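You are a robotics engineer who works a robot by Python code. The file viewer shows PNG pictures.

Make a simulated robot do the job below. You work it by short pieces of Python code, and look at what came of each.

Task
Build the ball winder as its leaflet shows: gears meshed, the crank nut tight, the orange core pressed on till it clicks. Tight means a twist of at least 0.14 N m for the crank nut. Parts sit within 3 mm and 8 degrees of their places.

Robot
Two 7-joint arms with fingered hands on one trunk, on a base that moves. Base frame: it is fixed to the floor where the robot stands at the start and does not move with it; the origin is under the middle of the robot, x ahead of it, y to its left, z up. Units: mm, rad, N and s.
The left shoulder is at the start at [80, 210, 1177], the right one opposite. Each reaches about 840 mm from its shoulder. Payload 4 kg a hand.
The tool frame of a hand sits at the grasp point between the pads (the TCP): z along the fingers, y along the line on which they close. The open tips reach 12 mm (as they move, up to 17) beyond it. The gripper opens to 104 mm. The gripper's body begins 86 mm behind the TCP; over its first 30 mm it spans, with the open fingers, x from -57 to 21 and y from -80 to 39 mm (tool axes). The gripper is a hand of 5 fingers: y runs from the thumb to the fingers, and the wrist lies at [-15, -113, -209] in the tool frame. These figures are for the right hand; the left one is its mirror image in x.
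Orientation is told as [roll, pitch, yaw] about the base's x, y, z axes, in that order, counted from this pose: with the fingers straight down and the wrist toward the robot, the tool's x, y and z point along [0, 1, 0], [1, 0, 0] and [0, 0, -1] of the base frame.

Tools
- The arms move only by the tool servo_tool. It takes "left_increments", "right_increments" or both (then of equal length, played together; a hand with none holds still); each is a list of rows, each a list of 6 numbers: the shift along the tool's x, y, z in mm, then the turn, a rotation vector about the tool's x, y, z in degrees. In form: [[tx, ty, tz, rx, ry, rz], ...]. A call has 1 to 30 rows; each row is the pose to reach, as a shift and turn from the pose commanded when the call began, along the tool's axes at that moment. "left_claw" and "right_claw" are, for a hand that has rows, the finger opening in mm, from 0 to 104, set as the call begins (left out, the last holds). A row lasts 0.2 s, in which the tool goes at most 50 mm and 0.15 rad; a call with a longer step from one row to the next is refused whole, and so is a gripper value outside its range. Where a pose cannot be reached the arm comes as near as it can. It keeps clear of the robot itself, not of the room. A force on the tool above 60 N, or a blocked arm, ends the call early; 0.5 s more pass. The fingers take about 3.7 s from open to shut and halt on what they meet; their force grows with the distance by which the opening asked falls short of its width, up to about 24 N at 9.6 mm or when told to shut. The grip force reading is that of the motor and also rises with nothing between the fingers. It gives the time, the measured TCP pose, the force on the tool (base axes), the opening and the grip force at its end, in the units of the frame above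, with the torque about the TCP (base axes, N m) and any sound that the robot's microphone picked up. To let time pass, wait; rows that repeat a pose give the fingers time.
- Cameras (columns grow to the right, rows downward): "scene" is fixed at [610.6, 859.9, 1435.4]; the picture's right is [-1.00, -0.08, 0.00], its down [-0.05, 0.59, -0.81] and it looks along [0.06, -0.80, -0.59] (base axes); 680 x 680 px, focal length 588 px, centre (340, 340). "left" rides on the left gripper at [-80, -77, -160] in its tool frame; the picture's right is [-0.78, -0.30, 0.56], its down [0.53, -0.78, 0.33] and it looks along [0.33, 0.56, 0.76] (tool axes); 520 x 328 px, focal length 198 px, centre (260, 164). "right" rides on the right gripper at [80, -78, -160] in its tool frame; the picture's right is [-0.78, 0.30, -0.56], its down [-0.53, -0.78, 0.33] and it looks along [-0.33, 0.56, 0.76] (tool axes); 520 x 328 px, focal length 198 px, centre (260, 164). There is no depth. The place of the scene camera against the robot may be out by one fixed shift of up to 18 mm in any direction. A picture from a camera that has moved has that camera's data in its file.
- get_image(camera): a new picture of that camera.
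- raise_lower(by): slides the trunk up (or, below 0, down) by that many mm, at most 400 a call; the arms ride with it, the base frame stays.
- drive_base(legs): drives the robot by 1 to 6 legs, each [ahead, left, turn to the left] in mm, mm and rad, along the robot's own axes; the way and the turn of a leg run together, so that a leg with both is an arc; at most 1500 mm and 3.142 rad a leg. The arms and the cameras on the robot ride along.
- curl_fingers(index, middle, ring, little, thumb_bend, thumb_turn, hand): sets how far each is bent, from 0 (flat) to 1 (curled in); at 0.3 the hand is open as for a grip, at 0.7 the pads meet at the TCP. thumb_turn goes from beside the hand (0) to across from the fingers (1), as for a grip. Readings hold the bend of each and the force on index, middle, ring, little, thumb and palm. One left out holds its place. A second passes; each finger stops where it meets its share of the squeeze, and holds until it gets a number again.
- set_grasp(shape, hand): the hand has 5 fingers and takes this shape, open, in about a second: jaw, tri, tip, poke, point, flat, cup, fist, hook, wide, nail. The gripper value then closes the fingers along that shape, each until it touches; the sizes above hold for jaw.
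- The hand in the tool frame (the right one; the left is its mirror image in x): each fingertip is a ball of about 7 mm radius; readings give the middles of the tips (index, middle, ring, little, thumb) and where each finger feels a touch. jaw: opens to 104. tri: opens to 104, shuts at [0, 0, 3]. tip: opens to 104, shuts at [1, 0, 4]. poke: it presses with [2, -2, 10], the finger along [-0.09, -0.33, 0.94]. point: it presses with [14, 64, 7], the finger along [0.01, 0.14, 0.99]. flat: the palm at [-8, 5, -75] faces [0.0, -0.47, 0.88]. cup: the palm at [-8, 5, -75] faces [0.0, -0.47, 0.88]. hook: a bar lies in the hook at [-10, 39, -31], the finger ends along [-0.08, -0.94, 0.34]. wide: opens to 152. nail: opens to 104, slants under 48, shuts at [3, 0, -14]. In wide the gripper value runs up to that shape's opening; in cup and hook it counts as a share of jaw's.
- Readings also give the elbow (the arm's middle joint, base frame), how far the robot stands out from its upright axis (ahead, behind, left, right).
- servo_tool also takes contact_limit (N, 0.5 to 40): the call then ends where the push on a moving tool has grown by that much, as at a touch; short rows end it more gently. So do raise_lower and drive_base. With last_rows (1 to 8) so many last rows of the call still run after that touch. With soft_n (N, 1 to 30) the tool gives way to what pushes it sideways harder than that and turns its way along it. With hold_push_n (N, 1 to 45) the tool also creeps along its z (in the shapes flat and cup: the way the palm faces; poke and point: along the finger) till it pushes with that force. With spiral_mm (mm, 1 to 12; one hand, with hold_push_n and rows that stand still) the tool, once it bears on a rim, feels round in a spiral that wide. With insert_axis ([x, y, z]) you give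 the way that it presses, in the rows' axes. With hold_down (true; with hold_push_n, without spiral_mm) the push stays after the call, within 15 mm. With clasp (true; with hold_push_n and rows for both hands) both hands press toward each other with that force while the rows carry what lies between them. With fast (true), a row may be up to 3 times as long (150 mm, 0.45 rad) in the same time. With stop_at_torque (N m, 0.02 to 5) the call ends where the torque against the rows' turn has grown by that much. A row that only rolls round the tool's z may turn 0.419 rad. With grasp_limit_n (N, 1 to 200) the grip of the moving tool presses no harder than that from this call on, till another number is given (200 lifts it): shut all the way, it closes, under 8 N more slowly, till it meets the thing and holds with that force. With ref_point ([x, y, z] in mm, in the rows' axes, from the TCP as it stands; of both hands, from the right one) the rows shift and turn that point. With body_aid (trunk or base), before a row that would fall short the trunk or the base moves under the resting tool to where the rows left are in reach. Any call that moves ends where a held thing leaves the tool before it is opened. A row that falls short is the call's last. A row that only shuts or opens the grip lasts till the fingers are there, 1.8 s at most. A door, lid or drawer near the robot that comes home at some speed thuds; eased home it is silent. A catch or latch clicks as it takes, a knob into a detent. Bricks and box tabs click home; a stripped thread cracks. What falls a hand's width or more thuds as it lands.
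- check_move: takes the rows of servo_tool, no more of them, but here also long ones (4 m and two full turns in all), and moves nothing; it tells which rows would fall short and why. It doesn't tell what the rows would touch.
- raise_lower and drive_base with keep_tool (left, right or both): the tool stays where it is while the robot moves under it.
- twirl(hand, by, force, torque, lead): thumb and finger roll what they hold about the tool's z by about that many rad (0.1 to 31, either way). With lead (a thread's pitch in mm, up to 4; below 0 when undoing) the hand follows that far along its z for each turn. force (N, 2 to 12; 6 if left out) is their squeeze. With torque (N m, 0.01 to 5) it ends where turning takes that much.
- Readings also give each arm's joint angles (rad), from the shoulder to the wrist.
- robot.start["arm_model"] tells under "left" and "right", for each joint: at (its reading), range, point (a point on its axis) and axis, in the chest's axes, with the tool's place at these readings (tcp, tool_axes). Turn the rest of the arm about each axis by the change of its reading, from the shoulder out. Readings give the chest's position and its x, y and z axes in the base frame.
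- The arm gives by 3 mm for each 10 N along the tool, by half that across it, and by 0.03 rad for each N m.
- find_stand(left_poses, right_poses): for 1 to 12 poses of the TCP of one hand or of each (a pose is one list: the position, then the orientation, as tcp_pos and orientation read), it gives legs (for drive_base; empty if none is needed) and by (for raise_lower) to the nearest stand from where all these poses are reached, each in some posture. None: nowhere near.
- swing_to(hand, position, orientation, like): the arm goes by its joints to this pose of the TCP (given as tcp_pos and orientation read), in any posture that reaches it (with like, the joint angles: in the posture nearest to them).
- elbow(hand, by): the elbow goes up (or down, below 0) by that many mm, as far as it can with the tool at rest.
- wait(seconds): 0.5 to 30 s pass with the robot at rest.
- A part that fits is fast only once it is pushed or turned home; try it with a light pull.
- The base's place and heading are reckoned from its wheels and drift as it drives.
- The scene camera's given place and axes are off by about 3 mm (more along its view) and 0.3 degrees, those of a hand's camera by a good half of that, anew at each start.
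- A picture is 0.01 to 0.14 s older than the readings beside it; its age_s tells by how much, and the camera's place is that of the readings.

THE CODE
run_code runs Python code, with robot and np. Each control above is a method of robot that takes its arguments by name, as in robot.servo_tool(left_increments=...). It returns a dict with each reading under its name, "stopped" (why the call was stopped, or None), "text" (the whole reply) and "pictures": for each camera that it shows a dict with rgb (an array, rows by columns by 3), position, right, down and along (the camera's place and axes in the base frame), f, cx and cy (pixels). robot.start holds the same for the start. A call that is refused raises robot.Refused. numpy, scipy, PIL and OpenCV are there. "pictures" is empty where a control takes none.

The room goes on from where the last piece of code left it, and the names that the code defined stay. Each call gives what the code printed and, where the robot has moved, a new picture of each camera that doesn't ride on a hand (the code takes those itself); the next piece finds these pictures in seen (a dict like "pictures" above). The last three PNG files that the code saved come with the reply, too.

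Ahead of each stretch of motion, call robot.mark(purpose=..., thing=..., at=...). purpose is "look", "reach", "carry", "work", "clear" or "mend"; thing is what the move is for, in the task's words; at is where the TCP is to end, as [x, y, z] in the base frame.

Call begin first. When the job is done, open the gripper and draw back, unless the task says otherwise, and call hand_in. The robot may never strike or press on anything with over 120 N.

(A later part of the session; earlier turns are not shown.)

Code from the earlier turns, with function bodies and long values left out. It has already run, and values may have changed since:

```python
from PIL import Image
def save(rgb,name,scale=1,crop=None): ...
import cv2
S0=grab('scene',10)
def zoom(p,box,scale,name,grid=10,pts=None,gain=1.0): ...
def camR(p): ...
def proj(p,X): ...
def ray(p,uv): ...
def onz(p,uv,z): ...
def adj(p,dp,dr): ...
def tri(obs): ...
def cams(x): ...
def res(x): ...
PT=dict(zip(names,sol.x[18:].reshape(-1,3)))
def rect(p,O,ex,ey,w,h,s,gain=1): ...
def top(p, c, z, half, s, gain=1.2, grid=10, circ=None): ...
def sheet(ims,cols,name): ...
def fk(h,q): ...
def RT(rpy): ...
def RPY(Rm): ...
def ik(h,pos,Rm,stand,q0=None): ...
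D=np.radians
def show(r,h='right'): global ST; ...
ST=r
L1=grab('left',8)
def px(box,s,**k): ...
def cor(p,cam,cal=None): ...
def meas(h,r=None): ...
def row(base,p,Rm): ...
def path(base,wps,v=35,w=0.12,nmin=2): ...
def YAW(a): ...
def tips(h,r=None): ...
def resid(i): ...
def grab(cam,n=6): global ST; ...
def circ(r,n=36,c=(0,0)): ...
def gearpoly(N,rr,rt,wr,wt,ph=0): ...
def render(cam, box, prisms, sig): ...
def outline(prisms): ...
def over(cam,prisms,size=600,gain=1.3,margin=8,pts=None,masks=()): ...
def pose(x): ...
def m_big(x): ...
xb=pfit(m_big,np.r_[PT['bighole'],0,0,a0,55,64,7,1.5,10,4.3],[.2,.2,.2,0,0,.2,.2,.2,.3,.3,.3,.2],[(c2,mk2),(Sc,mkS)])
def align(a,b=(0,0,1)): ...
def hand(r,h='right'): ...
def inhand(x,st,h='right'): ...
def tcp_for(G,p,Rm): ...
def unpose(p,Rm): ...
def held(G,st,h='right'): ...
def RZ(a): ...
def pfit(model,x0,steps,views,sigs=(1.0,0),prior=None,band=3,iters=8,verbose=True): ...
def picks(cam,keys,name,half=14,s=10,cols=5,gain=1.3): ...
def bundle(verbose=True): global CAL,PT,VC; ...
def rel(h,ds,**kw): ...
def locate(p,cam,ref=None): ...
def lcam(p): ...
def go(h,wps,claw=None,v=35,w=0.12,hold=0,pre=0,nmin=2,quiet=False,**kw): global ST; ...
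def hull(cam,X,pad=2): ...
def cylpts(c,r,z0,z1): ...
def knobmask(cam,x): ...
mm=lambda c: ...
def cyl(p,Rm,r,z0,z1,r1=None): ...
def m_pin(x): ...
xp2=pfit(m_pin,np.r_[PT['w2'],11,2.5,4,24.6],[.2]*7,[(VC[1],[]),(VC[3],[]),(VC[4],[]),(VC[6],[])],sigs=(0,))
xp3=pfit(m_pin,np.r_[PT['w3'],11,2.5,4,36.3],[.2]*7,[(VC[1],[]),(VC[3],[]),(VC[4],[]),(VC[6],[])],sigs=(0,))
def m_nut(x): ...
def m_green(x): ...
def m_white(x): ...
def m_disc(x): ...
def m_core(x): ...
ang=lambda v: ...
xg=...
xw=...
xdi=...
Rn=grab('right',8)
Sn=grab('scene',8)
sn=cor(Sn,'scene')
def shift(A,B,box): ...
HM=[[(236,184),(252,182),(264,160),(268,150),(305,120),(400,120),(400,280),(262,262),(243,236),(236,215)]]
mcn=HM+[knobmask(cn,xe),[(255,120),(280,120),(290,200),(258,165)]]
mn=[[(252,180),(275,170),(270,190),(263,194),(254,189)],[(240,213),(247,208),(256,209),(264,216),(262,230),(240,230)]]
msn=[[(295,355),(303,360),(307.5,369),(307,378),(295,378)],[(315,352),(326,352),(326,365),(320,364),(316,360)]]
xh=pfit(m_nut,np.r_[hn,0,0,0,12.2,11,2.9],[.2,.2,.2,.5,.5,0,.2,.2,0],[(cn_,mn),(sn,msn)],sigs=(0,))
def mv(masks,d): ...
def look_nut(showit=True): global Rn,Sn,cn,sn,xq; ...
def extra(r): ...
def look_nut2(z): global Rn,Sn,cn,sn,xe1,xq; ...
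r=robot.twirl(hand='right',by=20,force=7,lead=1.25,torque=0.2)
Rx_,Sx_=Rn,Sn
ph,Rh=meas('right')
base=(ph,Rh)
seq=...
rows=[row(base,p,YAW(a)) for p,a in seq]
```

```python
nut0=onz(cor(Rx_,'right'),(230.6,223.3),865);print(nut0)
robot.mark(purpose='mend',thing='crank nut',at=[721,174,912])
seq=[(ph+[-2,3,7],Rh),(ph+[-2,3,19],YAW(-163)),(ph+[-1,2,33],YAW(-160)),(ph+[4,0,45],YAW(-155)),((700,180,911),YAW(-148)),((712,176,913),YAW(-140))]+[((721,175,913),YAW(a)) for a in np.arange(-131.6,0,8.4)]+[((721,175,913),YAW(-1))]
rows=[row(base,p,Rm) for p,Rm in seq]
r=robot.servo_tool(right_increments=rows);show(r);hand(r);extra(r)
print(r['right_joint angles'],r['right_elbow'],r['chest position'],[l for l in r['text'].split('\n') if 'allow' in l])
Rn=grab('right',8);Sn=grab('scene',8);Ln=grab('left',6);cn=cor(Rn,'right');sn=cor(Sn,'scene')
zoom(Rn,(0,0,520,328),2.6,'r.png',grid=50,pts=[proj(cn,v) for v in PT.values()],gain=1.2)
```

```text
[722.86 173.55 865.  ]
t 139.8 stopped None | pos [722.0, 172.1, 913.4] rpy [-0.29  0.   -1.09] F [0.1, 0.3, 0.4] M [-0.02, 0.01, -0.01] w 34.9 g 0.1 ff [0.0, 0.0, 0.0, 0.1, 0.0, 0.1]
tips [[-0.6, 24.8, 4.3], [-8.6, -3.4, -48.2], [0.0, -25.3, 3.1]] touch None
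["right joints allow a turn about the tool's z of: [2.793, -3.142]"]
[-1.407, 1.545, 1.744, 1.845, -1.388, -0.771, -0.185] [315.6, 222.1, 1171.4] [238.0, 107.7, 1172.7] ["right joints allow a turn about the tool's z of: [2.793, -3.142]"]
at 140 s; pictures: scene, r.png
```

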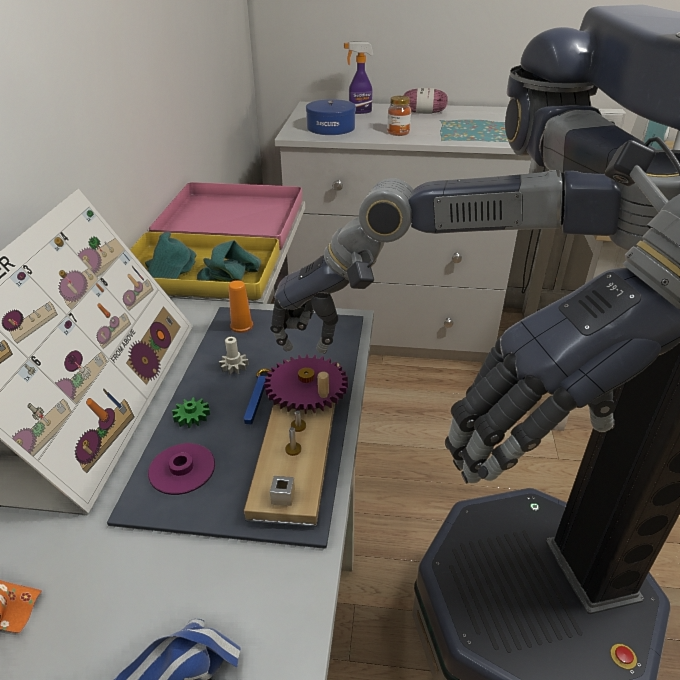

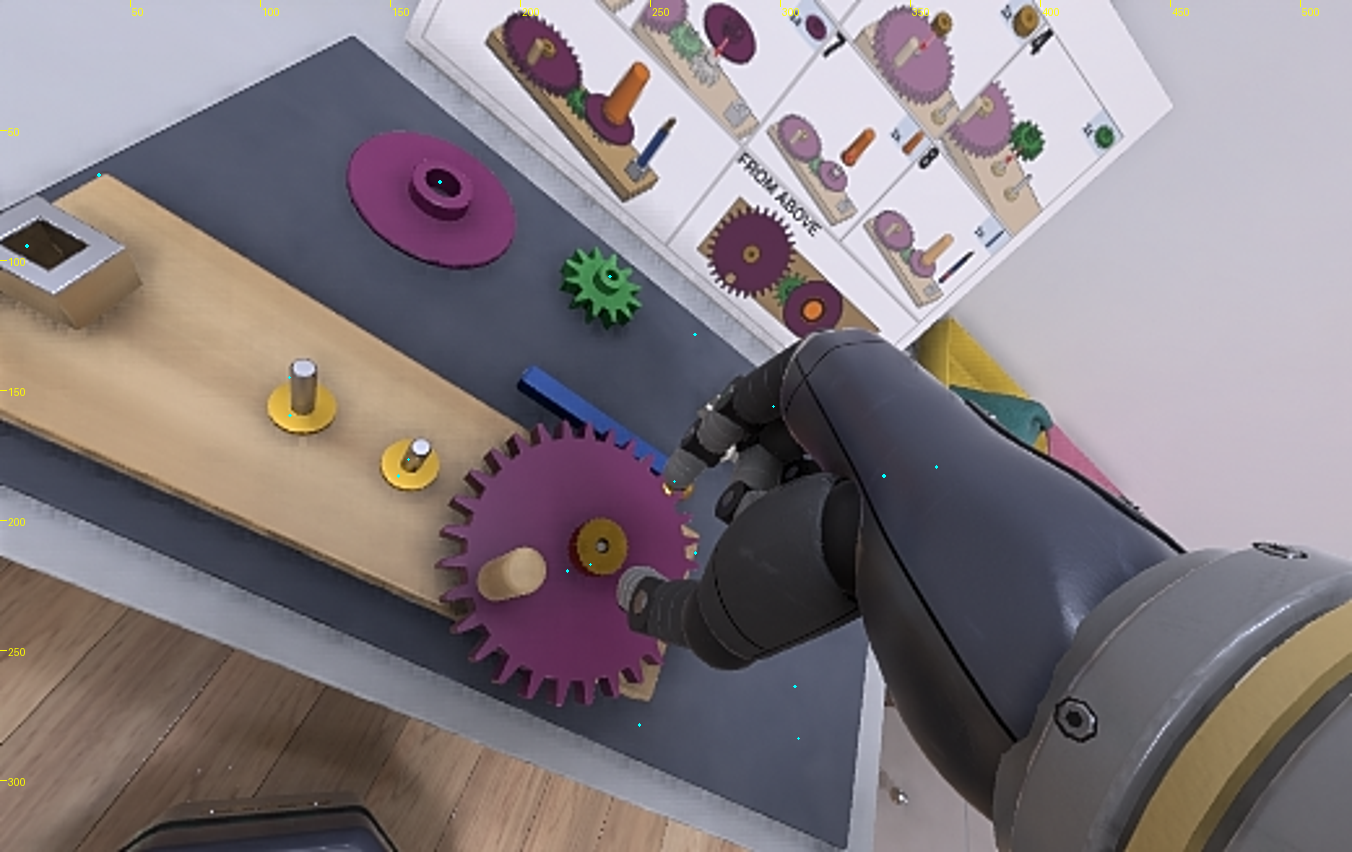

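```python
ln=lcam(Ln);print('left static',shift(L1,Ln,(250,30,345,140)))
W0={'w1':np.r_[713.33,173.55,837.8],'w2':xp2[:3].copy(),'w3':xp3[:3].copy()}
PT0={k:v.copy() for k,v in PT.items()}
def bmove(b,P):
    P=np.asarray(P,float);c=W0['w2'];return c+(P-c)@RZ(b[3]).T+b[:3]
def sq(a): return np.array([[-a,-a],[a,-a],[a,a],[-a,a]],float)
BY0=-ang((W0['w3']-W0['w1'])[[1,0]]);print('board yaw',BY0)
def m_board(b):
    return m_pin(np.r_[bmove(b,xp2[:3]),xp2[3:]])+m_pin(np.r_[bmove(b,xp3[:3]),xp3[3:]])+[(bmove(b,PT0['sock']),RZ(BY0+b[3]),sq(13),sq(13),-24,0),(bmove(b,PT0['sock']),RZ(BY0+b[3]),sq(6.8),sq(6.8),0,0)]
# shifts by direct image comparison in the two standing cameras
def dxy(A,B,cam,P,hw):
    u=proj(cam,P);box=np.round([u[0]-hw,u[1]-hw,u[0]+hw,u[1]+hw]).astype(int)
    t=np.float32(A['rgb'])[box[1]:box[3],box[0]:box[2]];im=np.float32(B['rgb'])[box[1]-8:box[3]+8,box[0]-8:box[2]+8]
    U=8;t=cv2.resize(t,None,fx=U,fy=U,interpolation=cv2.INTER_CUBIC);im=cv2.resize(im,None,fx=U,fy=U,interpolation=cv2.INTER_CUBIC)
    m=cv2.matchTemplate(im,t,cv2.TM_CCOEFF_NORMED);j,i=np.unravel_index(m.argmax(),m.shape)
    return (onz(cam,u+[i/U-8,j/U-8],P[2])-P)[:2],round(float(m.max()),2)
for k,hw in(('w2',9),('w3',10),('sock',14),('bc3',8),('bc4',8),('disc',20),('green',9)):
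    print(k,dxy(S0,Sn,sn,PT0[k],hw),dxy(L1,Ln,ln,PT0[k],hw))
for k,hw in(('white',10),('core',10)): print(k,dxy(S0,Sn,sn,PT0[k],hw))
hn=tri([(cn,(231.3,210.2)),(sn,(305.6,373.2))]);print(hn)
x0=np.r_[722.8,174,850.7,0,0,ang(onz(cn,(201.8,219.8),890)-hn),xb[6:]];print(x0[5])
mm=lambda c:[knobmask(c,x0),hull(c,cylpts(x0,13,851,867)),hull(c,cylpts((724.5,258),4.5,837,863))]
mcb=mm(cn)+[[(236,216),(280,212),(280,260),(240,246)],[(205,150),(280,150),(280,196),(254,193),(240,173)]]
xf=pfit(m_big,x0,[.2,.2,.2,0,0,.2]+[0]*6,[(cn,mcb),(sn,mm(sn)),(ln,mm(ln))])
xq=pfit(m_nut,np.r_[xf[:2],865,0,0,0,xh[6:]],[.2,.2,.2,0,0,0,0,0,0],[(cn,[[(237,219),(250,212),(250,230),(237,230)]]),(sn,[])])
sheet([over(c,m_nut(xq),400,margin=10,gain=1.6) for c in(cn,sn)]+[over(sn,m_big(xf),400)],3,'a.png')
```

```text
left static (0.991, array([0.22, 0.07], dtype=float32))
board yaw -2.720879742744187
w2 (array([6.22, 0.47]), 0.78) (array([ 5.97, -0.26]), 0.96)
w3 (array([5.11, 0.38]), 0.97) (array([4.76, 0.18]), 0.99)
sock (array([3.36, 0.45]), 0.93) (array([2.81, 0.14]), 0.98)
bc3 (array([2.61, 1.7 ]), 0.99) (array([2.37, 0.73]), 0.99)
bc4 (array([ 2.51, -0.54]), 0.98) (array([ 2.32, -0.64]), 0.99)
disc (array([1.46, 0.33]), 0.99) (array([ 1.29, -0.11]), 0.99)
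green (array([1.79, 0.41]), 0.96) (array([ 1.35, -0.05]), 0.98)
white (array([2.16, 0.51]), 0.99)
core (array([1.53, 0.11]), 0.99)
[723.12 171.41 861.52]
132.0322015728327
fit [722.94 171.68 848.67   0.     0.   131.96] sd [0.03 0.04 0.07 0.02] rms 9.5
fit [722.58 171.47 862.45] sd [0.07 0.11 0.17] rms 6.2
at 140 s; pictures: a.png
```

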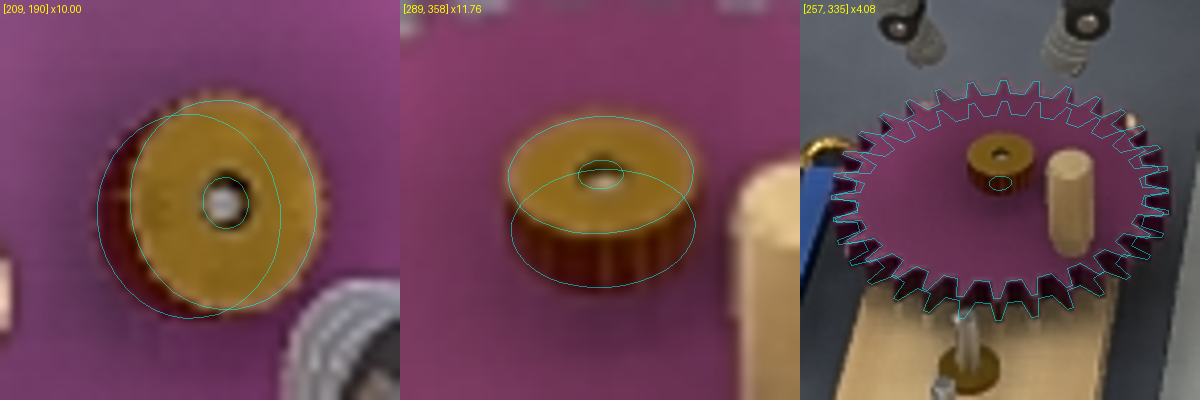

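```python
Bd=np.array([6.1,0.2,0,1.4])
for k in('w1','w2','w3','p1','p2','p3','sock','bc1','bc2','bc3','bc4'): PT[k]=bmove(Bd,PT0[k])
print(PT['w1'],PT['w2'],PT['w3'],PT['sock'])
robot.mark(purpose='mend',thing='crank nut',at=[721,173,863])
r=robot.elbow(hand='right',by=-250);show(r);print(r['right_joint angles'],r['right_elbow'],r['chest position'])
r=robot.set_grasp(shape='tri',hand='right');show(r)
wps=[((721,173,910),YAW(40)),((721,172.5,885),YAW(60))]
print(robot.check_move(right_increments=path(meas('right'),wps))['text'])
```

```text
[721.49 173.68 837.61] [723.48 258.26 837.57] [724.48 303.24 837.45] [725.92 383.29 858.16]
t 141.9 stopped None | pos [721.1, 171.8, 912.5] rpy [-0.46  0.   -1.26] F [-0.3, 0.3, -0.1] M [0.0, 0.02, -0.05] w 34.9 g 0.0 ff [0.0, 0.0, 0.0, 0.1, 0.0, 0.0]
[-1.018, 0.585, 0.67, 1.843, -0.728, -1.663, 0.33] [400.8, 77.3, 912.6] [240.6, 107.9, 1174.6]
t 142.8 stopped None | pos [721.1, 172.2, 912.9] rpy [-0.23  0.06 -1.09] F [0.4, -0.5, 0.5] M [0.0, -0.02, -0.03] w 95.2 g 0.1 ff [0.1, 0.0, 0.0, 0.0, 0.0, 0.1]
every row is in reach
right fingertips at the last pose, as now bent (base frame): [[743.0, 226.0, 881.0], [757.0, 216.0, 881.0], [739.0, 155.0, 941.0], [748.0, 148.0, 947.0], [692.0, 122.0, 883.0]]
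at 143 s; pictures: scene
```

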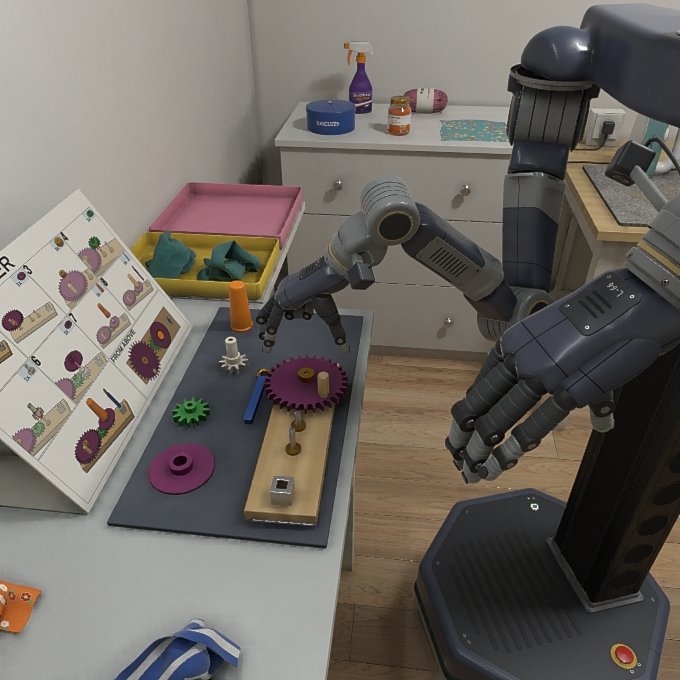

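```python
Rt=YAW(60);pt=np.r_[PT['w1'][:2],863.5]-Rt@[0.3,1.5,0]
r=go('right',[(pt+[0,0,42],YAW(42)),(pt+[0,0,20],Rt),(pt,Rt)],claw=34,v=10,w=0.11);hand(r)
xe1=np.r_[PT['w1'][:2],850.7,0,0,132,xb[6:]]
def look_nut3(z,size=450):
    global Rn,Sn,cn,sn,xq,xe1,dq
    Rn=grab('right',6);Sn=grab('scene',6);cn=cor(Rn,'right');sn=cor(Sn,'scene')
    x1=pfit(m_big,xe1,[.2,.2,.2,0,0,.2]+[0]*6,[(cn,HM+[knobmask(cn,xe1),mcn[2]])],verbose=False)
    dq=np.r_[PT['w1'][:2],850.7]-x1[:3];cn=adj(cn,dq,[0,0,0]);print('cam shift',dq,'gear angle',x1[5]);xe1[5]=x1[5]
    x0=np.r_[PT['w1'][:2],z,0,0,0,xh[6:]]
    xq=pfit(m_nut,x0,[.2,.2,.2,0,0,0,0,0,0],[(cn,mn),(sn,mv(msn,proj(sn,x0[:3])-proj(sn,xh[:3])))])
    print('in hand',inhand(np.r_[xq[:3]-dq,xq[3:]],Rn['st'])[0])
    sheet([over(c,m_nut(xq),size,margin=20,pts=[PT['p1']],gain=1.6) for c in(cn,sn)],2,'a.png')
look_nut3(864.5)
```

```text
t 146.1 stopped None | pos [721.6, 173.0, 863.7] rpy [-0.23  0.   59.53] F [0.4, -0.2, 0.3] M [-0.02, 0.0, 0.01] w 34.4 g 0.1 ff [0.0, 0.0, 0.0, 0.0, 0.0, 0.1]
tips [[9.9, 24.3, 3.9], [-8.6, 24.1, 3.7], [-0.6, -25.5, 3.0]] touch None
cam shift [-0.73  0.2   0.82] gear angle 131.76471781906008
fit [721.02 173.86 864.85] sd [0.12 0.07 0.16] rms 6.7
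in hand [ 0.2   0.64 -0.33]
at 146 s; pictures: scene, a.png
```

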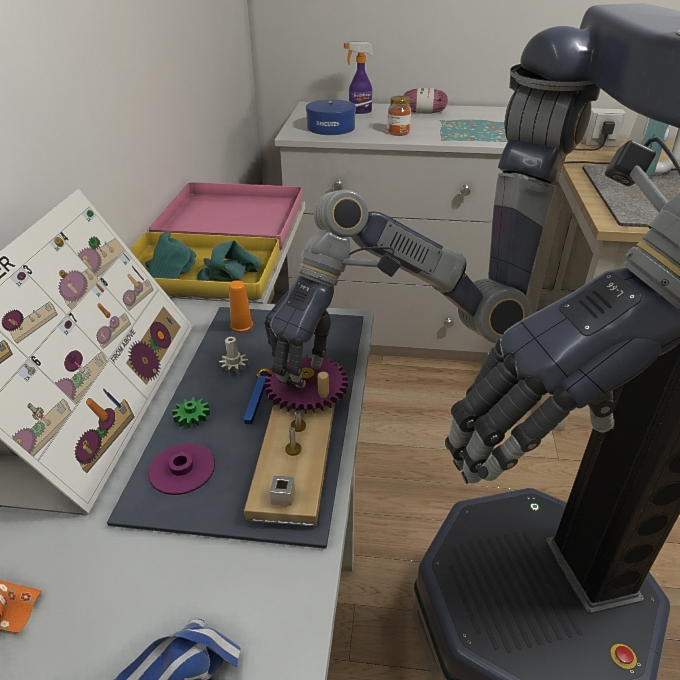

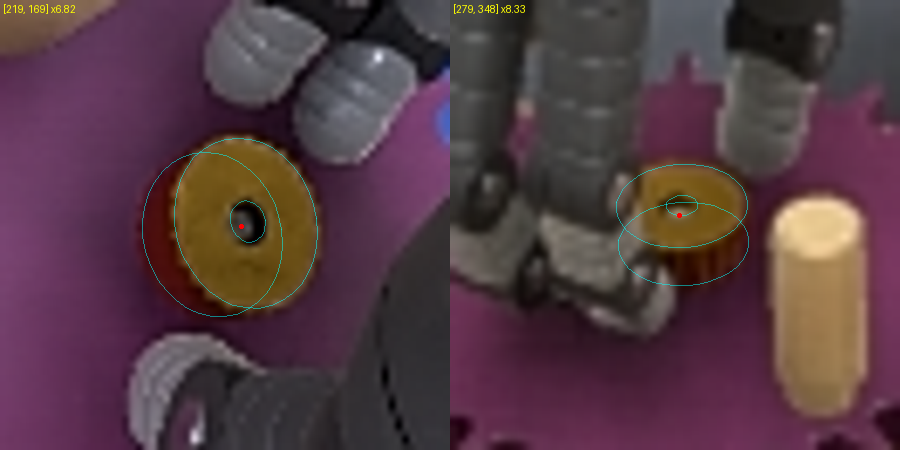

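```python
robot.mark(purpose='work',thing='crank nut',at=[721.5,173,862.5])
r=robot.servo_tool(right_increments=[[0,-0.4,1.3,0,0,0]]*8,right_claw=0,grasp_limit_n=16);show(r);hand(r)
if r['right_grasp_force']<13:
    r=robot.servo_tool(right_increments=[[0]*6]*3);show(r);hand(r)
Rg0=grab('right',4)
if r['right_grasp_force']>8:
    r=robot.servo_tool(right_increments=[[0,0,0.2*a/55,0,0,a] for a in np.arange(1,15)*4.0],stop_at_torque=0.17,ref_point=[0.2,1,0]);show(r);hand(r);extra(r)
Rg1=grab('right',4)
sheet([Image.fromarray(np.clip(p['rgb']*1.6,0,255).astype(np.uint8)).crop((220,170,285,235)).resize((520,520),Image.BICUBIC) for p in (Rg0,Rg1)],2,'a.png')
```

```text
t 148.2 stopped None | pos [721.8, 172.8, 862.2] rpy [-0.17  0.   59.47] F [2.1, 0.0, 0.4] M [0.0, 0.03, -0.04] w 18.4 g 11.1 ff [5.3, 5.8, 0.1, 0.0, 9.3, 0.1]
tips [[8.7, 14.3, 3.6], [-9.6, 14.3, 3.2], [0.5, -16.6, 3.4]] touch [[6.4, 10.5, 4.7], [-6.4, 11.1, 2.9], None, None, [0.2, -12.3, 2.8]]
t 149.1 stopped None | pos [721.8, 172.8, 862.2] rpy [-0.17  0.   59.47] F [2.1, 0.5, 0.3] M [-0.01, 0.0, -0.03] w 18.4 g 11.1 ff [5.3, 5.7, 0.1, 0.0, 9.4, 0.0]
tips [[8.7, 14.3, 3.6], [-9.6, 14.3, 3.2], [0.5, -16.6, 3.4]] touch [[6.8, 10.2, 4.0], [-5.6, 10.3, 3.1], None, None, [0.8, -12.5, 3.3]]
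t 151.4 stopped stopped in row 7 (right hand): the torque grew by the amount asked; the commanded pose is now the measured one | pos [720.3, 173.6, 861.1] rpy [-0.06 -0.23 36.84] F [0.6, 0.5, 0.1] M [0.02, -0.05, 0.19] w 16.9 g 16.6 ff [9.1, 7.5, 0.1, 0.0, 13.9, 0.0]
tips [[8.7, 14.2, 3.6], [-9.9, 14.2, 3.6], [-3.8, -16.7, 1.6]] touch [[6.4, 9.9, 3.8], [-6.7, 10.3, 4.1], None, None, [-2.2, -12.0, 1.3]]
["right joints allow a turn about the tool's z of: [3.316, -1.222]", 'stopped in row 7 (right hand): the torque grew by the amount asked; the commanded pose is now the measured one']
at 151 s; pictures: scene, a.png
```

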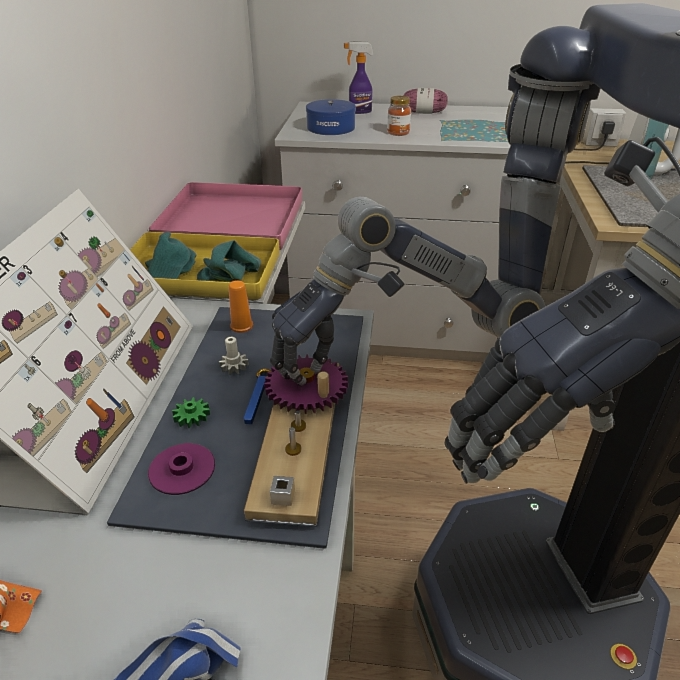

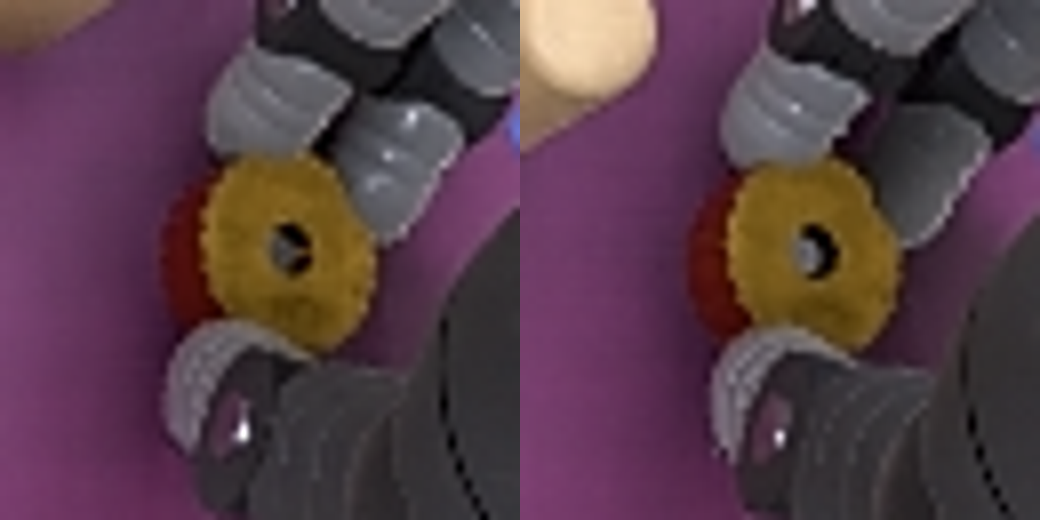

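```python
print([robot.get_image(camera='right')['right_moment'][2] for _ in range(8)])
Sq=grab('scene',4);print('board',shift(Sn,Sq,(240,465,330,530)),ST['t'])
```

```text
Traceback (most recent call last):
  File "code52", line 2, in <module>
    print([robot.get_image(camera='right')['right_moment'][2] for _ in range(8)])
           ~~~~~~~~~~~~~~~~~~~~~~~~~~~~~~~^^^^^^^^^^^^^^^^
KeyError: 'right_moment'
at 151 s; pictures: none, as the robot has not moved
```

```python
r=robot.wait(seconds=0.5);show(r);hand(r);print([l for l in r['text'].split('\n') if 'mean' in l])
Sq=grab('scene',4);print('board',shift(Sn,Sq,(240,465,330,530)))
```

```text
t 151.9 stopped None | pos [720.2, 173.7, 861.1] rpy [-0.06 -0.23 36.84] F [-0.2, 0.5, 0.0] M [-0.03, -0.01, 0.18] w 17.0 g 15.8 ff [8.7, 7.5, 0.0, 0.0, 14.0, 0.0]
tips [[8.7, 14.2, 3.6], [-9.9, 14.2, 3.6], [-2.2, -16.5, 3.0]] touch [[5.6, 9.9, 4.0], [-7.2, 10.6, 3.6], None, None, [-1.7, -11.5, 2.6]]
['left_mean force: [0.22, 0.22, -0.11]', 'right_mean force: [0.12, 0.38, 0.33]']
board (0.998, array([ 0.04, -0.01], dtype=float32))
at 152 s; pictures: scene
```

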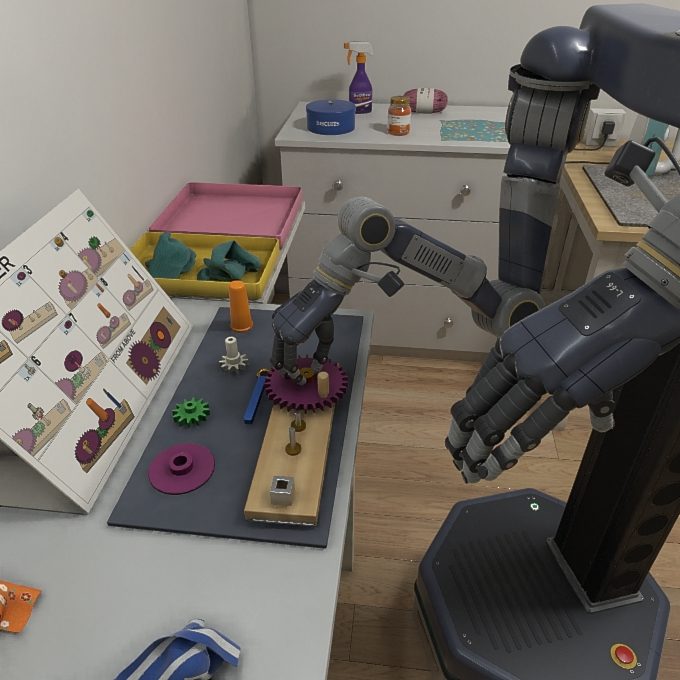

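```python
r=robot.servo_tool(right_increments=[[0,0,0,0,0,2],[0,0,0,0,0,4]],ref_point=[0.2,1,0]);show(r);hand(r);extra(r)
for k,d in(('green',(1.6,0.2)),('disc',(1.4,0.1)),('white',(2.0,0.3)),('core',(1.9,0.1))): PT[k]=PT0[k]+np.r_[d,0]
xg[:2]+=(1.6,0.2);xdi[:2]+=(1.4,0.1);xw[:2]+=(2.0,0.3)
```

```text
t 152.5 stopped None | pos [720.0, 174.1, 861.3] rpy [-0.4  -0.52 32.89] F [-0.2, 0.3, -0.1] M [-0.02, 0.0, 0.2] w 16.3 g 16.1 ff [9.9, 8.8, 0.1, 0.0, 14.7, 0.0]
tips [[7.5, 14.0, 4.2], [-10.7, 15.0, 4.0], [-1.9, -16.6, 2.7]] touch [[6.0, 10.9, 4.1], [-8.3, 9.8, 3.8], None, None, [-0.5, -11.5, 3.0]]
["right joints allow a turn about the tool's z of: [3.316, -3.491]"]
at 152 s; pictures: scene
```

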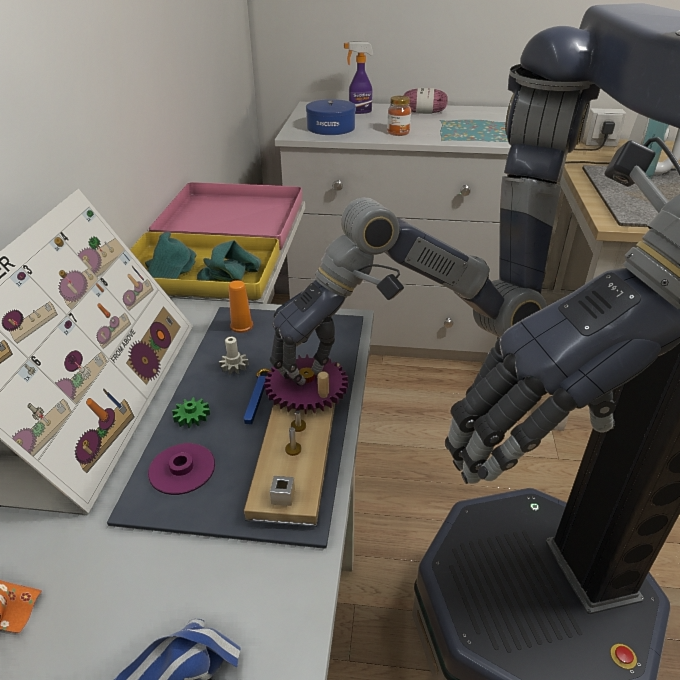

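```python
ph,Rh=meas('right')
Rt=RT(D([0,-2,20]));pt=np.r_[xg[:2],831.3]-Rt@[0,1.5,0]
robot.mark(purpose='reach',thing='green gear',at=list(pt))
r=go('right',[(ph+[0,0,25],Rh),(ph+[45,10,45],YAW(30)),(pt+[-20,-6,50],Rt),(pt+[0,0,20],Rt)],claw=32,pre=1,v=22);hand(r)
Rn=grab('right',6);Sn=grab('scene',8);Ln=grab('left',6);cn=cor(Rn,'right');sn=cor(Sn,'scene');ln=lcam(Ln)
S_n,L_n=Sn,Ln
mo=[[(247,178),(262,150),(300,130),(330,200),(290,262),(243,240),(234,228),(238,216),(258,216),(270,200),(262,191),(250,186)]]
xg1=pfit(m_green,xg,[.2,.2,0,0,0,.3]+[0]*7,[(cn,mo)])
mm=lambda c:[knobmask(c,xe1),hull(c,cylpts(xe1,13,851,867)),hull(c,cylpts(PT['w2'],4.5,837,863))]
xf=pfit(m_big,xe1,[.2,.2,0,.2,.2,.2]+[0]*6,[(sn,mm(sn)),(ln,mm(ln))])
xq=pfit(m_nut,np.r_[xf[:2],864.5,0,0,0,xh[6:]],[.2,0,.2,0,0,0,0,0,0],[(sn,[])])
sheet([over(cn,m_green(xg1),500,margin=15,gain=1.6,masks=mo),over(sn,m_nut(xq),500,margin=15,gain=1.6)],2,'a.png')
```

```text
t 156.6 stopped None | pos [893.2, 219.0, 850.6] rpy [ 0.34 -1.72 19.48] F [0.3, -0.8, -0.2] M [0.0, -0.01, -0.02] w 32.1 g 0.0 ff [0.1, 0.0, 0.1, 0.1, 0.0, 0.0]
tips [[8.6, 22.8, 4.1], [-8.9, 23.2, 4.1], [-0.2, -23.5, 3.4]] touch None
fit [894.31 222.02 821.81   0.     0.    97.62] sd [0.04 0.03 0.1 ] rms 7.9
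fit [722.15 173.91 850.7   -0.49  -0.12 131.88] sd [0.04 0.05 0.07 0.07 0.05] rms 8.0
fit [721.89 173.91 864.33] sd [0.09 0.09] rms 5.2
at 157 s; pictures: scene, a.png
```

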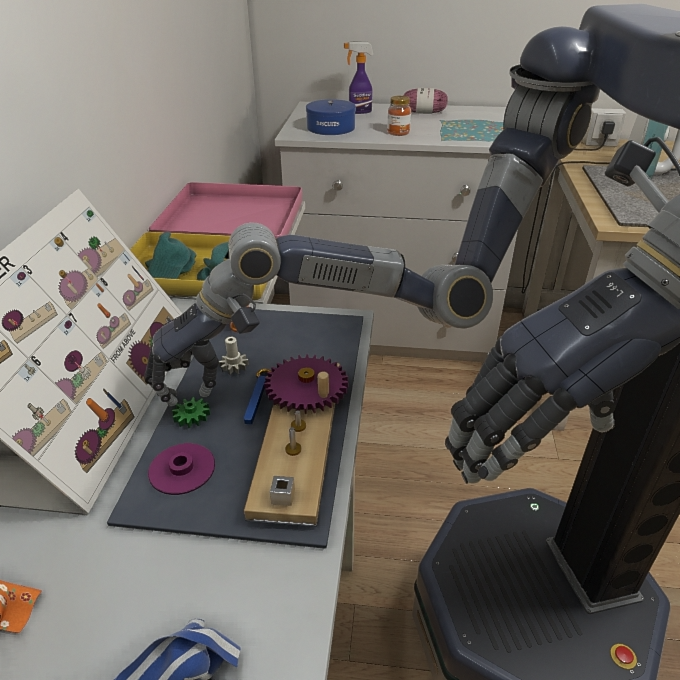

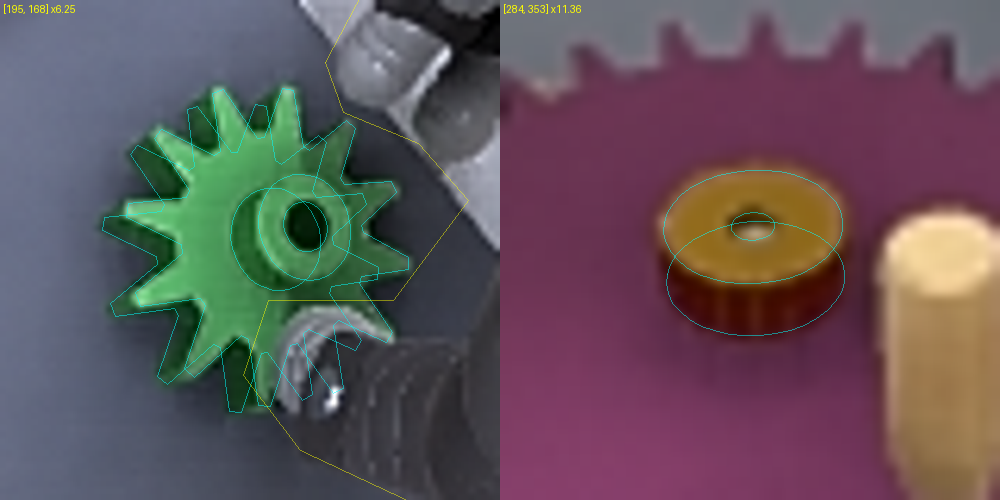

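```python
def close(h,N,n=5):
    global ST
    r=robot.servo_tool(**{h+'_increments':[[0]*6]*n,h+'_claw':0},grasp_limit_n=N);show(r,h);hand(r,h);return r
pt=np.r_[894.0,222.0,831.2]-Rt@[0,1.3,0]
r=go('right',[(pt,Rt)],v=8,claw=26,contact_limit=4)
r=close('right',10)
Rp=grab('right',4);cp=cor(Rp,'right')
mg=[[(242,186),(262,150),(300,130),(330,200),(290,262),(250,240),(241,218),(243,208),(252,204),(262,209),(268,203),(262,195),(248,198)]]
xg2=pfit(m_green,xg1,[.2,.2,.2,0,0,.3]+[0]*7,[(cp,mg)])
Gg=inhand(xg2,ST);print(Gg[0])
def meshang(cA,aA,NA,cB,NB):
    l=ang(np.array(cB[:2])-cA[:2]);pA=360/NA
    off=(aA+pA/2-l+pA/2)%pA-pA/2
    return l+180-off*NA/NB
def near(a,ref,per): return a+per*np.round((ref-a)/per)
at=near(meshang(PT['w1'],131.9,30,PT['w2'],12),xg2[5],30);print(at)
if min(r['right_finger forces'][i] for i in(0,1,4))>0.8:
    T=tcp_for(Gg,np.r_[PT['w2'][:2],879],RZ(at));ph,Rh=meas('right')
    robot.mark(purpose='carry',thing='green gear',at=list(T[0]-[0,0,29]))
    r=go('right',[(ph+[0,0,25],Rh),(ph+[-30,6,62],Rh),(T[0]+[40,-6,12],T[1]),T],v=18);hand(r)
Rn=grab('right',6);Sn=grab('scene',6);Ln=grab('left',6);cn=cor(Rn,'right');sn=cor(Sn,'scene');ln=lcam(Ln)
x0=np.r_[held(Gg,ST),xg[6:]];print(x0[:6])
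sheet([over(c,m_green(x0),500,margin=20,gain=1.5,pts=[PT['p2'],PT['p3']],masks=m) for c,m in((cn,mg),(sn,[]),(ln,[]))],3,'a.png')
```

```text
t 158.1 stopped None | pos [891.3, 224.0, 831.8] rpy [ 0.29 -2.12 20.05] F [0.4, 0.6, 0.9] M [0.01, -0.01, -0.02] w 25.1 g 0.1 ff [0.0, 0.0, 0.0, 0.1, 0.8, 0.1]
t 160.0 stopped None | pos [891.1, 224.1, 831.9] rpy [ 0.29 -1.95 20.17] F [0.4, -0.1, 1.4] M [0.04, 0.04, -0.02] w 12.3 g 10.3 ff [4.3, 3.7, 0.1, 0.0, 9.9, 0.0]
tips [[8.2, 13.5, 4.3], [-9.9, 12.4, 2.9], [-0.4, -12.4, 2.1]] touch [[5.3, 7.8, 4.1], [-5.1, 10.0, 2.6], None, None, [0.7, -8.8, 5.5]]
fit [895.14 223.85 822.77   0.     0.    96.72] sd [0.24 0.1  0.39 0.14] rms 7.3
[-1.68  3.39  9.24]
85.5358715467338
t 163.4 stopped None | pos [719.8, 259.6, 887.2] rpy [-0.11 -2.18  9.11] F [0.6, -0.7, -0.6] M [-0.03, -0.01, 0.02] w 10.5 g 7.0 ff [2.5, 3.1, 0.0, 0.0, 6.0, 0.1]
tips [[8.7, 12.0, 3.5], [-8.6, 12.1, 4.1], [-0.7, -13.0, 3.2]] touch [[6.5, 8.1, 3.2], [-5.6, 8.4, 4.7], None, None, [-0.8, -7.7, 3.0]]
[723.76 258.52 878.1   -0.36  -0.29  85.65]
at 163 s; pictures: scene, a.png
```

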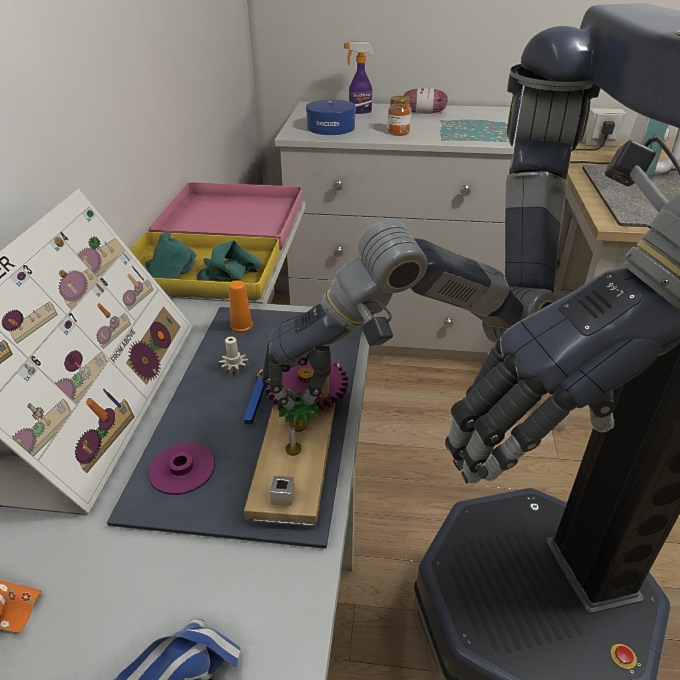

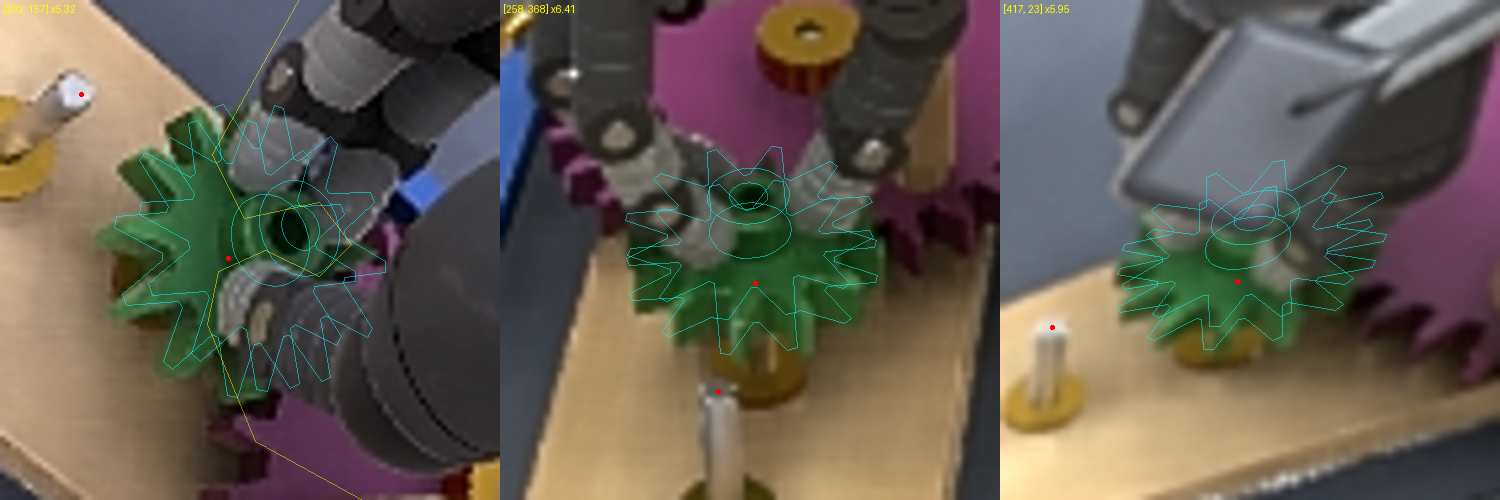

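```python
def tile(o,s,pl,k=0,w=500): return [(o[0]+(a-k*w)/s,o[1]+b/s) for a,b in pl]
# refine the board's place from the two standing cameras (picture before the green gear came)
Bd=pfit(m_board,Bd,[.2,.2,0,.1],[(cor(S_n,'scene'),[[(270,380),(330,380),(330,417),(270,417)]]),(lcam(L_n),[[(462,40),(520,40),(520,90),(468,90)]])],sigs=(0,))
for k in('w1','w2','w3','p1','p2','p3','sock','bc1','bc2','bc3','bc4'): PT[k]=bmove(Bd,PT0[k])
print(PT['w1'],PT['w2'],PT['w3'],PT['sock'])
def locate(cam,parts=slice(2,6),masks=None):
    b=pfit(lambda b:m_board(b)[parts],Bd,[.2,.2,.2,0],[(cam,masks or HM)],prior=[1.5,1.5,1.5,1]);d=Bd[:3]-b[:3];print('cam shift',d)
    return adj(cam,d,[0,0,0]),d
cn_,dcam=locate(cn)
msg=[tile((258,368),6.41,[(600,100),(720,100),(738,215),(735,250),(690,274),(655,240),(600,200)],1),tile((258,368),6.41,[(790,100),(920,100),(875,215),(820,245),(778,235),(775,190)],1)]
mlg=[tile((417,23),5.95,[(1110,100),(1420,100),(1400,240),(1320,292),(1262,292),(1248,250),(1270,232),(1210,228),(1195,255),(1150,250),(1150,215),(1110,200)],2)]
mg=[tile((203,157),5.32,[(225,150),(270,20),(520,20),(520,520),(320,480),(285,390),(232,365),(212,325),(222,275),(260,255),(310,275),(345,280),(370,235),(335,240),(305,195),(240,195)])]
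x0[:3]+=(-1,0.5,-1)
xh_=pfit(m_green,x0,[.2,.2,.2,.4,.4,.4]+[0]*7,[(cn_,mg),(sn,msg),(ln,mlg)])
sheet([over(c,m_green(xh_),500,margin=8,gain=1.6,pts=[PT['p2'],PT['p3']]) for c in(cn_,sn,ln)],3,'a.png')
```

```text
fit [6.4  0.34 0.   1.55] sd [0.07 0.04 0.04] rms 8.9
[722.01 173.81 837.61] [723.78 258.4  837.57] [724.67 303.38 837.45] [725.9  383.44 858.16]
fit [ 6.59  1.38 -0.73] sd [0.08 0.04 0.16] rms 12.3
cam shift [-0.19 -1.03  0.73]
fit [722.64 259.01 876.94   1.07  -3.06  92.2 ] sd [0.09 0.07 0.16 0.33 0.3  0.17] rms 9.2
at 163 s; pictures: a.png
```

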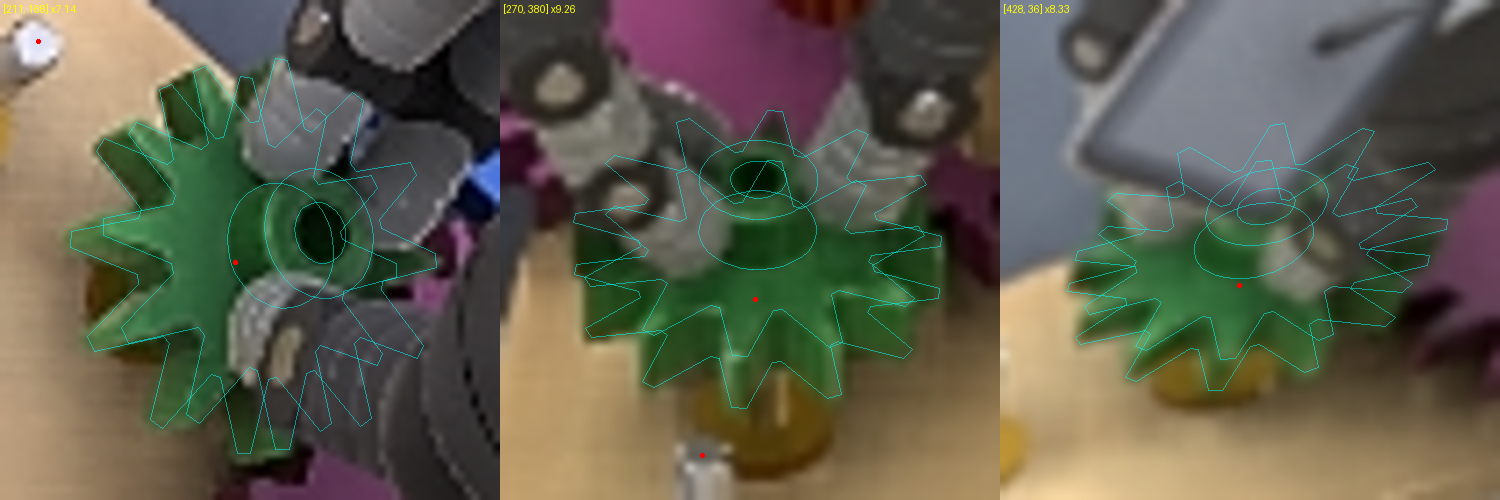

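```python
class Held:
    def __init__(s,model,x,masks,d,spin=True,parts=slice(2,6),h='right'):
        s.model,s.x,s.masks,s.spin,s.parts,s.h=model,x.copy(),masks,spin,parts,h;s.xm=x.copy();s.d=d;s.lm=None;s.setG()
    def setG(s): s.G=inhand(np.r_[s.x[:3]-s.d,s.x[3:6]],ST,s.h)
    def T(s,p,a): return tcp_for(s.G,np.asarray(p,float)-s.d,RZ(a))
    def look(s,pts=(),size=450,margin=10):
        global cn,sn,ln,Rn,Sn,Ln
        Rn=grab('right',6);Sn=grab('scene',6);Ln=grab('left',6);sn=cor(Sn,'scene');ln=lcam(Ln)
        cn,s.d=locate(cor(Rn,'right'),s.parts,s.lm)
        x0=np.r_[held(s.G,ST,s.h),s.x[6:]];x0[:3]+=s.d
        vs=[(cn,s.masks[0])]+[(c,mv(m,proj(c,x0[:3])-proj(c,s.xm[:3]))) for c,m in zip((sn,ln),s.masks[1:]) if m is not None]
        s.x=pfit(s.model,x0,[.2,.2,.2,.4,.4,.4*s.spin]+[0]*(len(x0)-6),vs);s.setG()
        sheet([over(c,s.model(s.x),size,margin=margin,gain=1.6,pts=pts) for c in(cn,sn,ln)],3,'a.png')
Hg=Held(m_green,xh_,(mg,msg,mlg),dcam)
at=near(meshang(PT['w1'],131.9,30,PT['w2'],12),xh_[5],30);print(at)
r=go('right',[Hg.T(np.r_[PT['w2'][:2],875.0],at)],w=0.05);hand(r)
Hg.look([PT['p2'],PT['p3']])
```

```text
86.05240306444227
t 164.7 stopped None | pos [721.7, 257.9, 885.4] rpy [-0.57  1.2   2.75] F [0.7, -1.1, 0.0] M [-0.01, 0.02, -0.01] w 10.9 g 7.0 ff [2.6, 3.8, 0.0, 0.0, 6.6, 0.0]
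tips [[8.9, 12.4, 3.0], [-8.7, 11.9, 3.6], [-0.4, -13.4, 2.7]] touch [[7.2, 8.1, 3.0], [-5.0, 7.6, 3.0], None, None, [-0.8, -6.4, 3.0]]
fit [ 6.96 -0.52 -0.37] sd [0.07 0.04 0.16] rms 13.1
cam shift [-0.56  0.87  0.37]
fit [723.47 257.41 874.58  -0.26   0.23  83.38] sd [0.08 0.08 0.17 0.33 0.29 0.15] rms 8.7
at 165 s; pictures: scene, a.png
```

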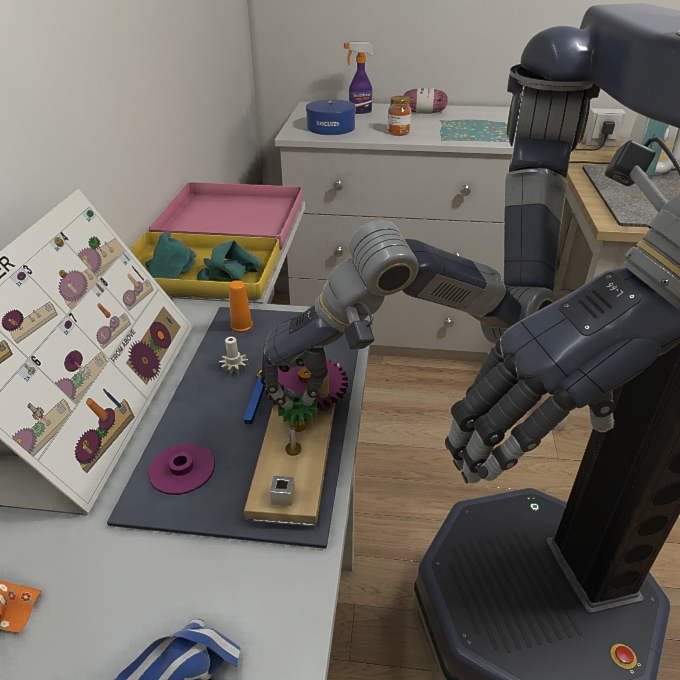

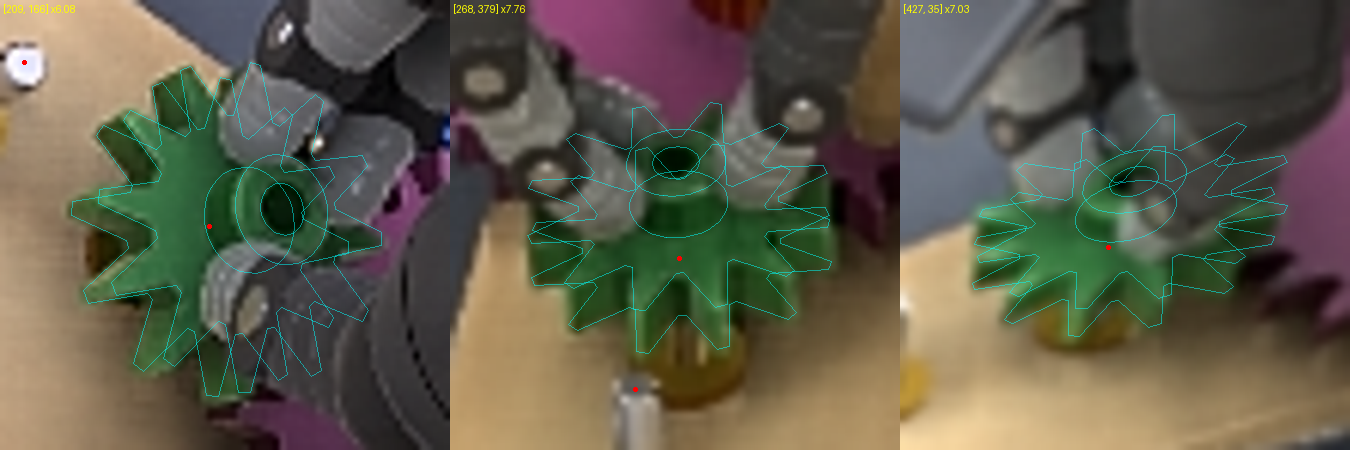

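```python
r=go('right',[Hg.T(np.r_[PT['w2'][:2],872.5],at),Hg.T(np.r_[PT['w2'][:2],849.5],at)],v=3,w=0.05,contact_limit=3);hand(r)
Hg.look([PT['p2'],PT['p3']],margin=16)
```

```text
t 167.2 stopped None | pos [721.9, 258.9, 859.8] rpy [-0.46  0.86  5.1 ] F [-0.3, -0.5, 0.6] M [0.05, -0.02, -0.01] w 11.3 g 10.4 ff [3.6, 5.1, 0.0, 0.0, 9.2, 0.0]
tips [[9.2, 11.8, 2.5], [-9.0, 10.8, 3.3], [-0.4, -13.4, 2.7]] touch [[6.0, 8.8, 3.5], [-5.8, 7.9, 3.9], None, None, [-1.3, -8.1, 2.9]]
fit [ 6.77  0.82 -0.65] sd [0.06 0.03 0.12] rms 12.5
cam shift [-0.37 -0.48  0.65]
fit [723.7  258.52 850.17  -1.48   0.99  86.42] sd [0.08 0.08 0.18 0.35 0.32 0.16] rms 7.9
at 167 s; pictures: scene, a.png
```

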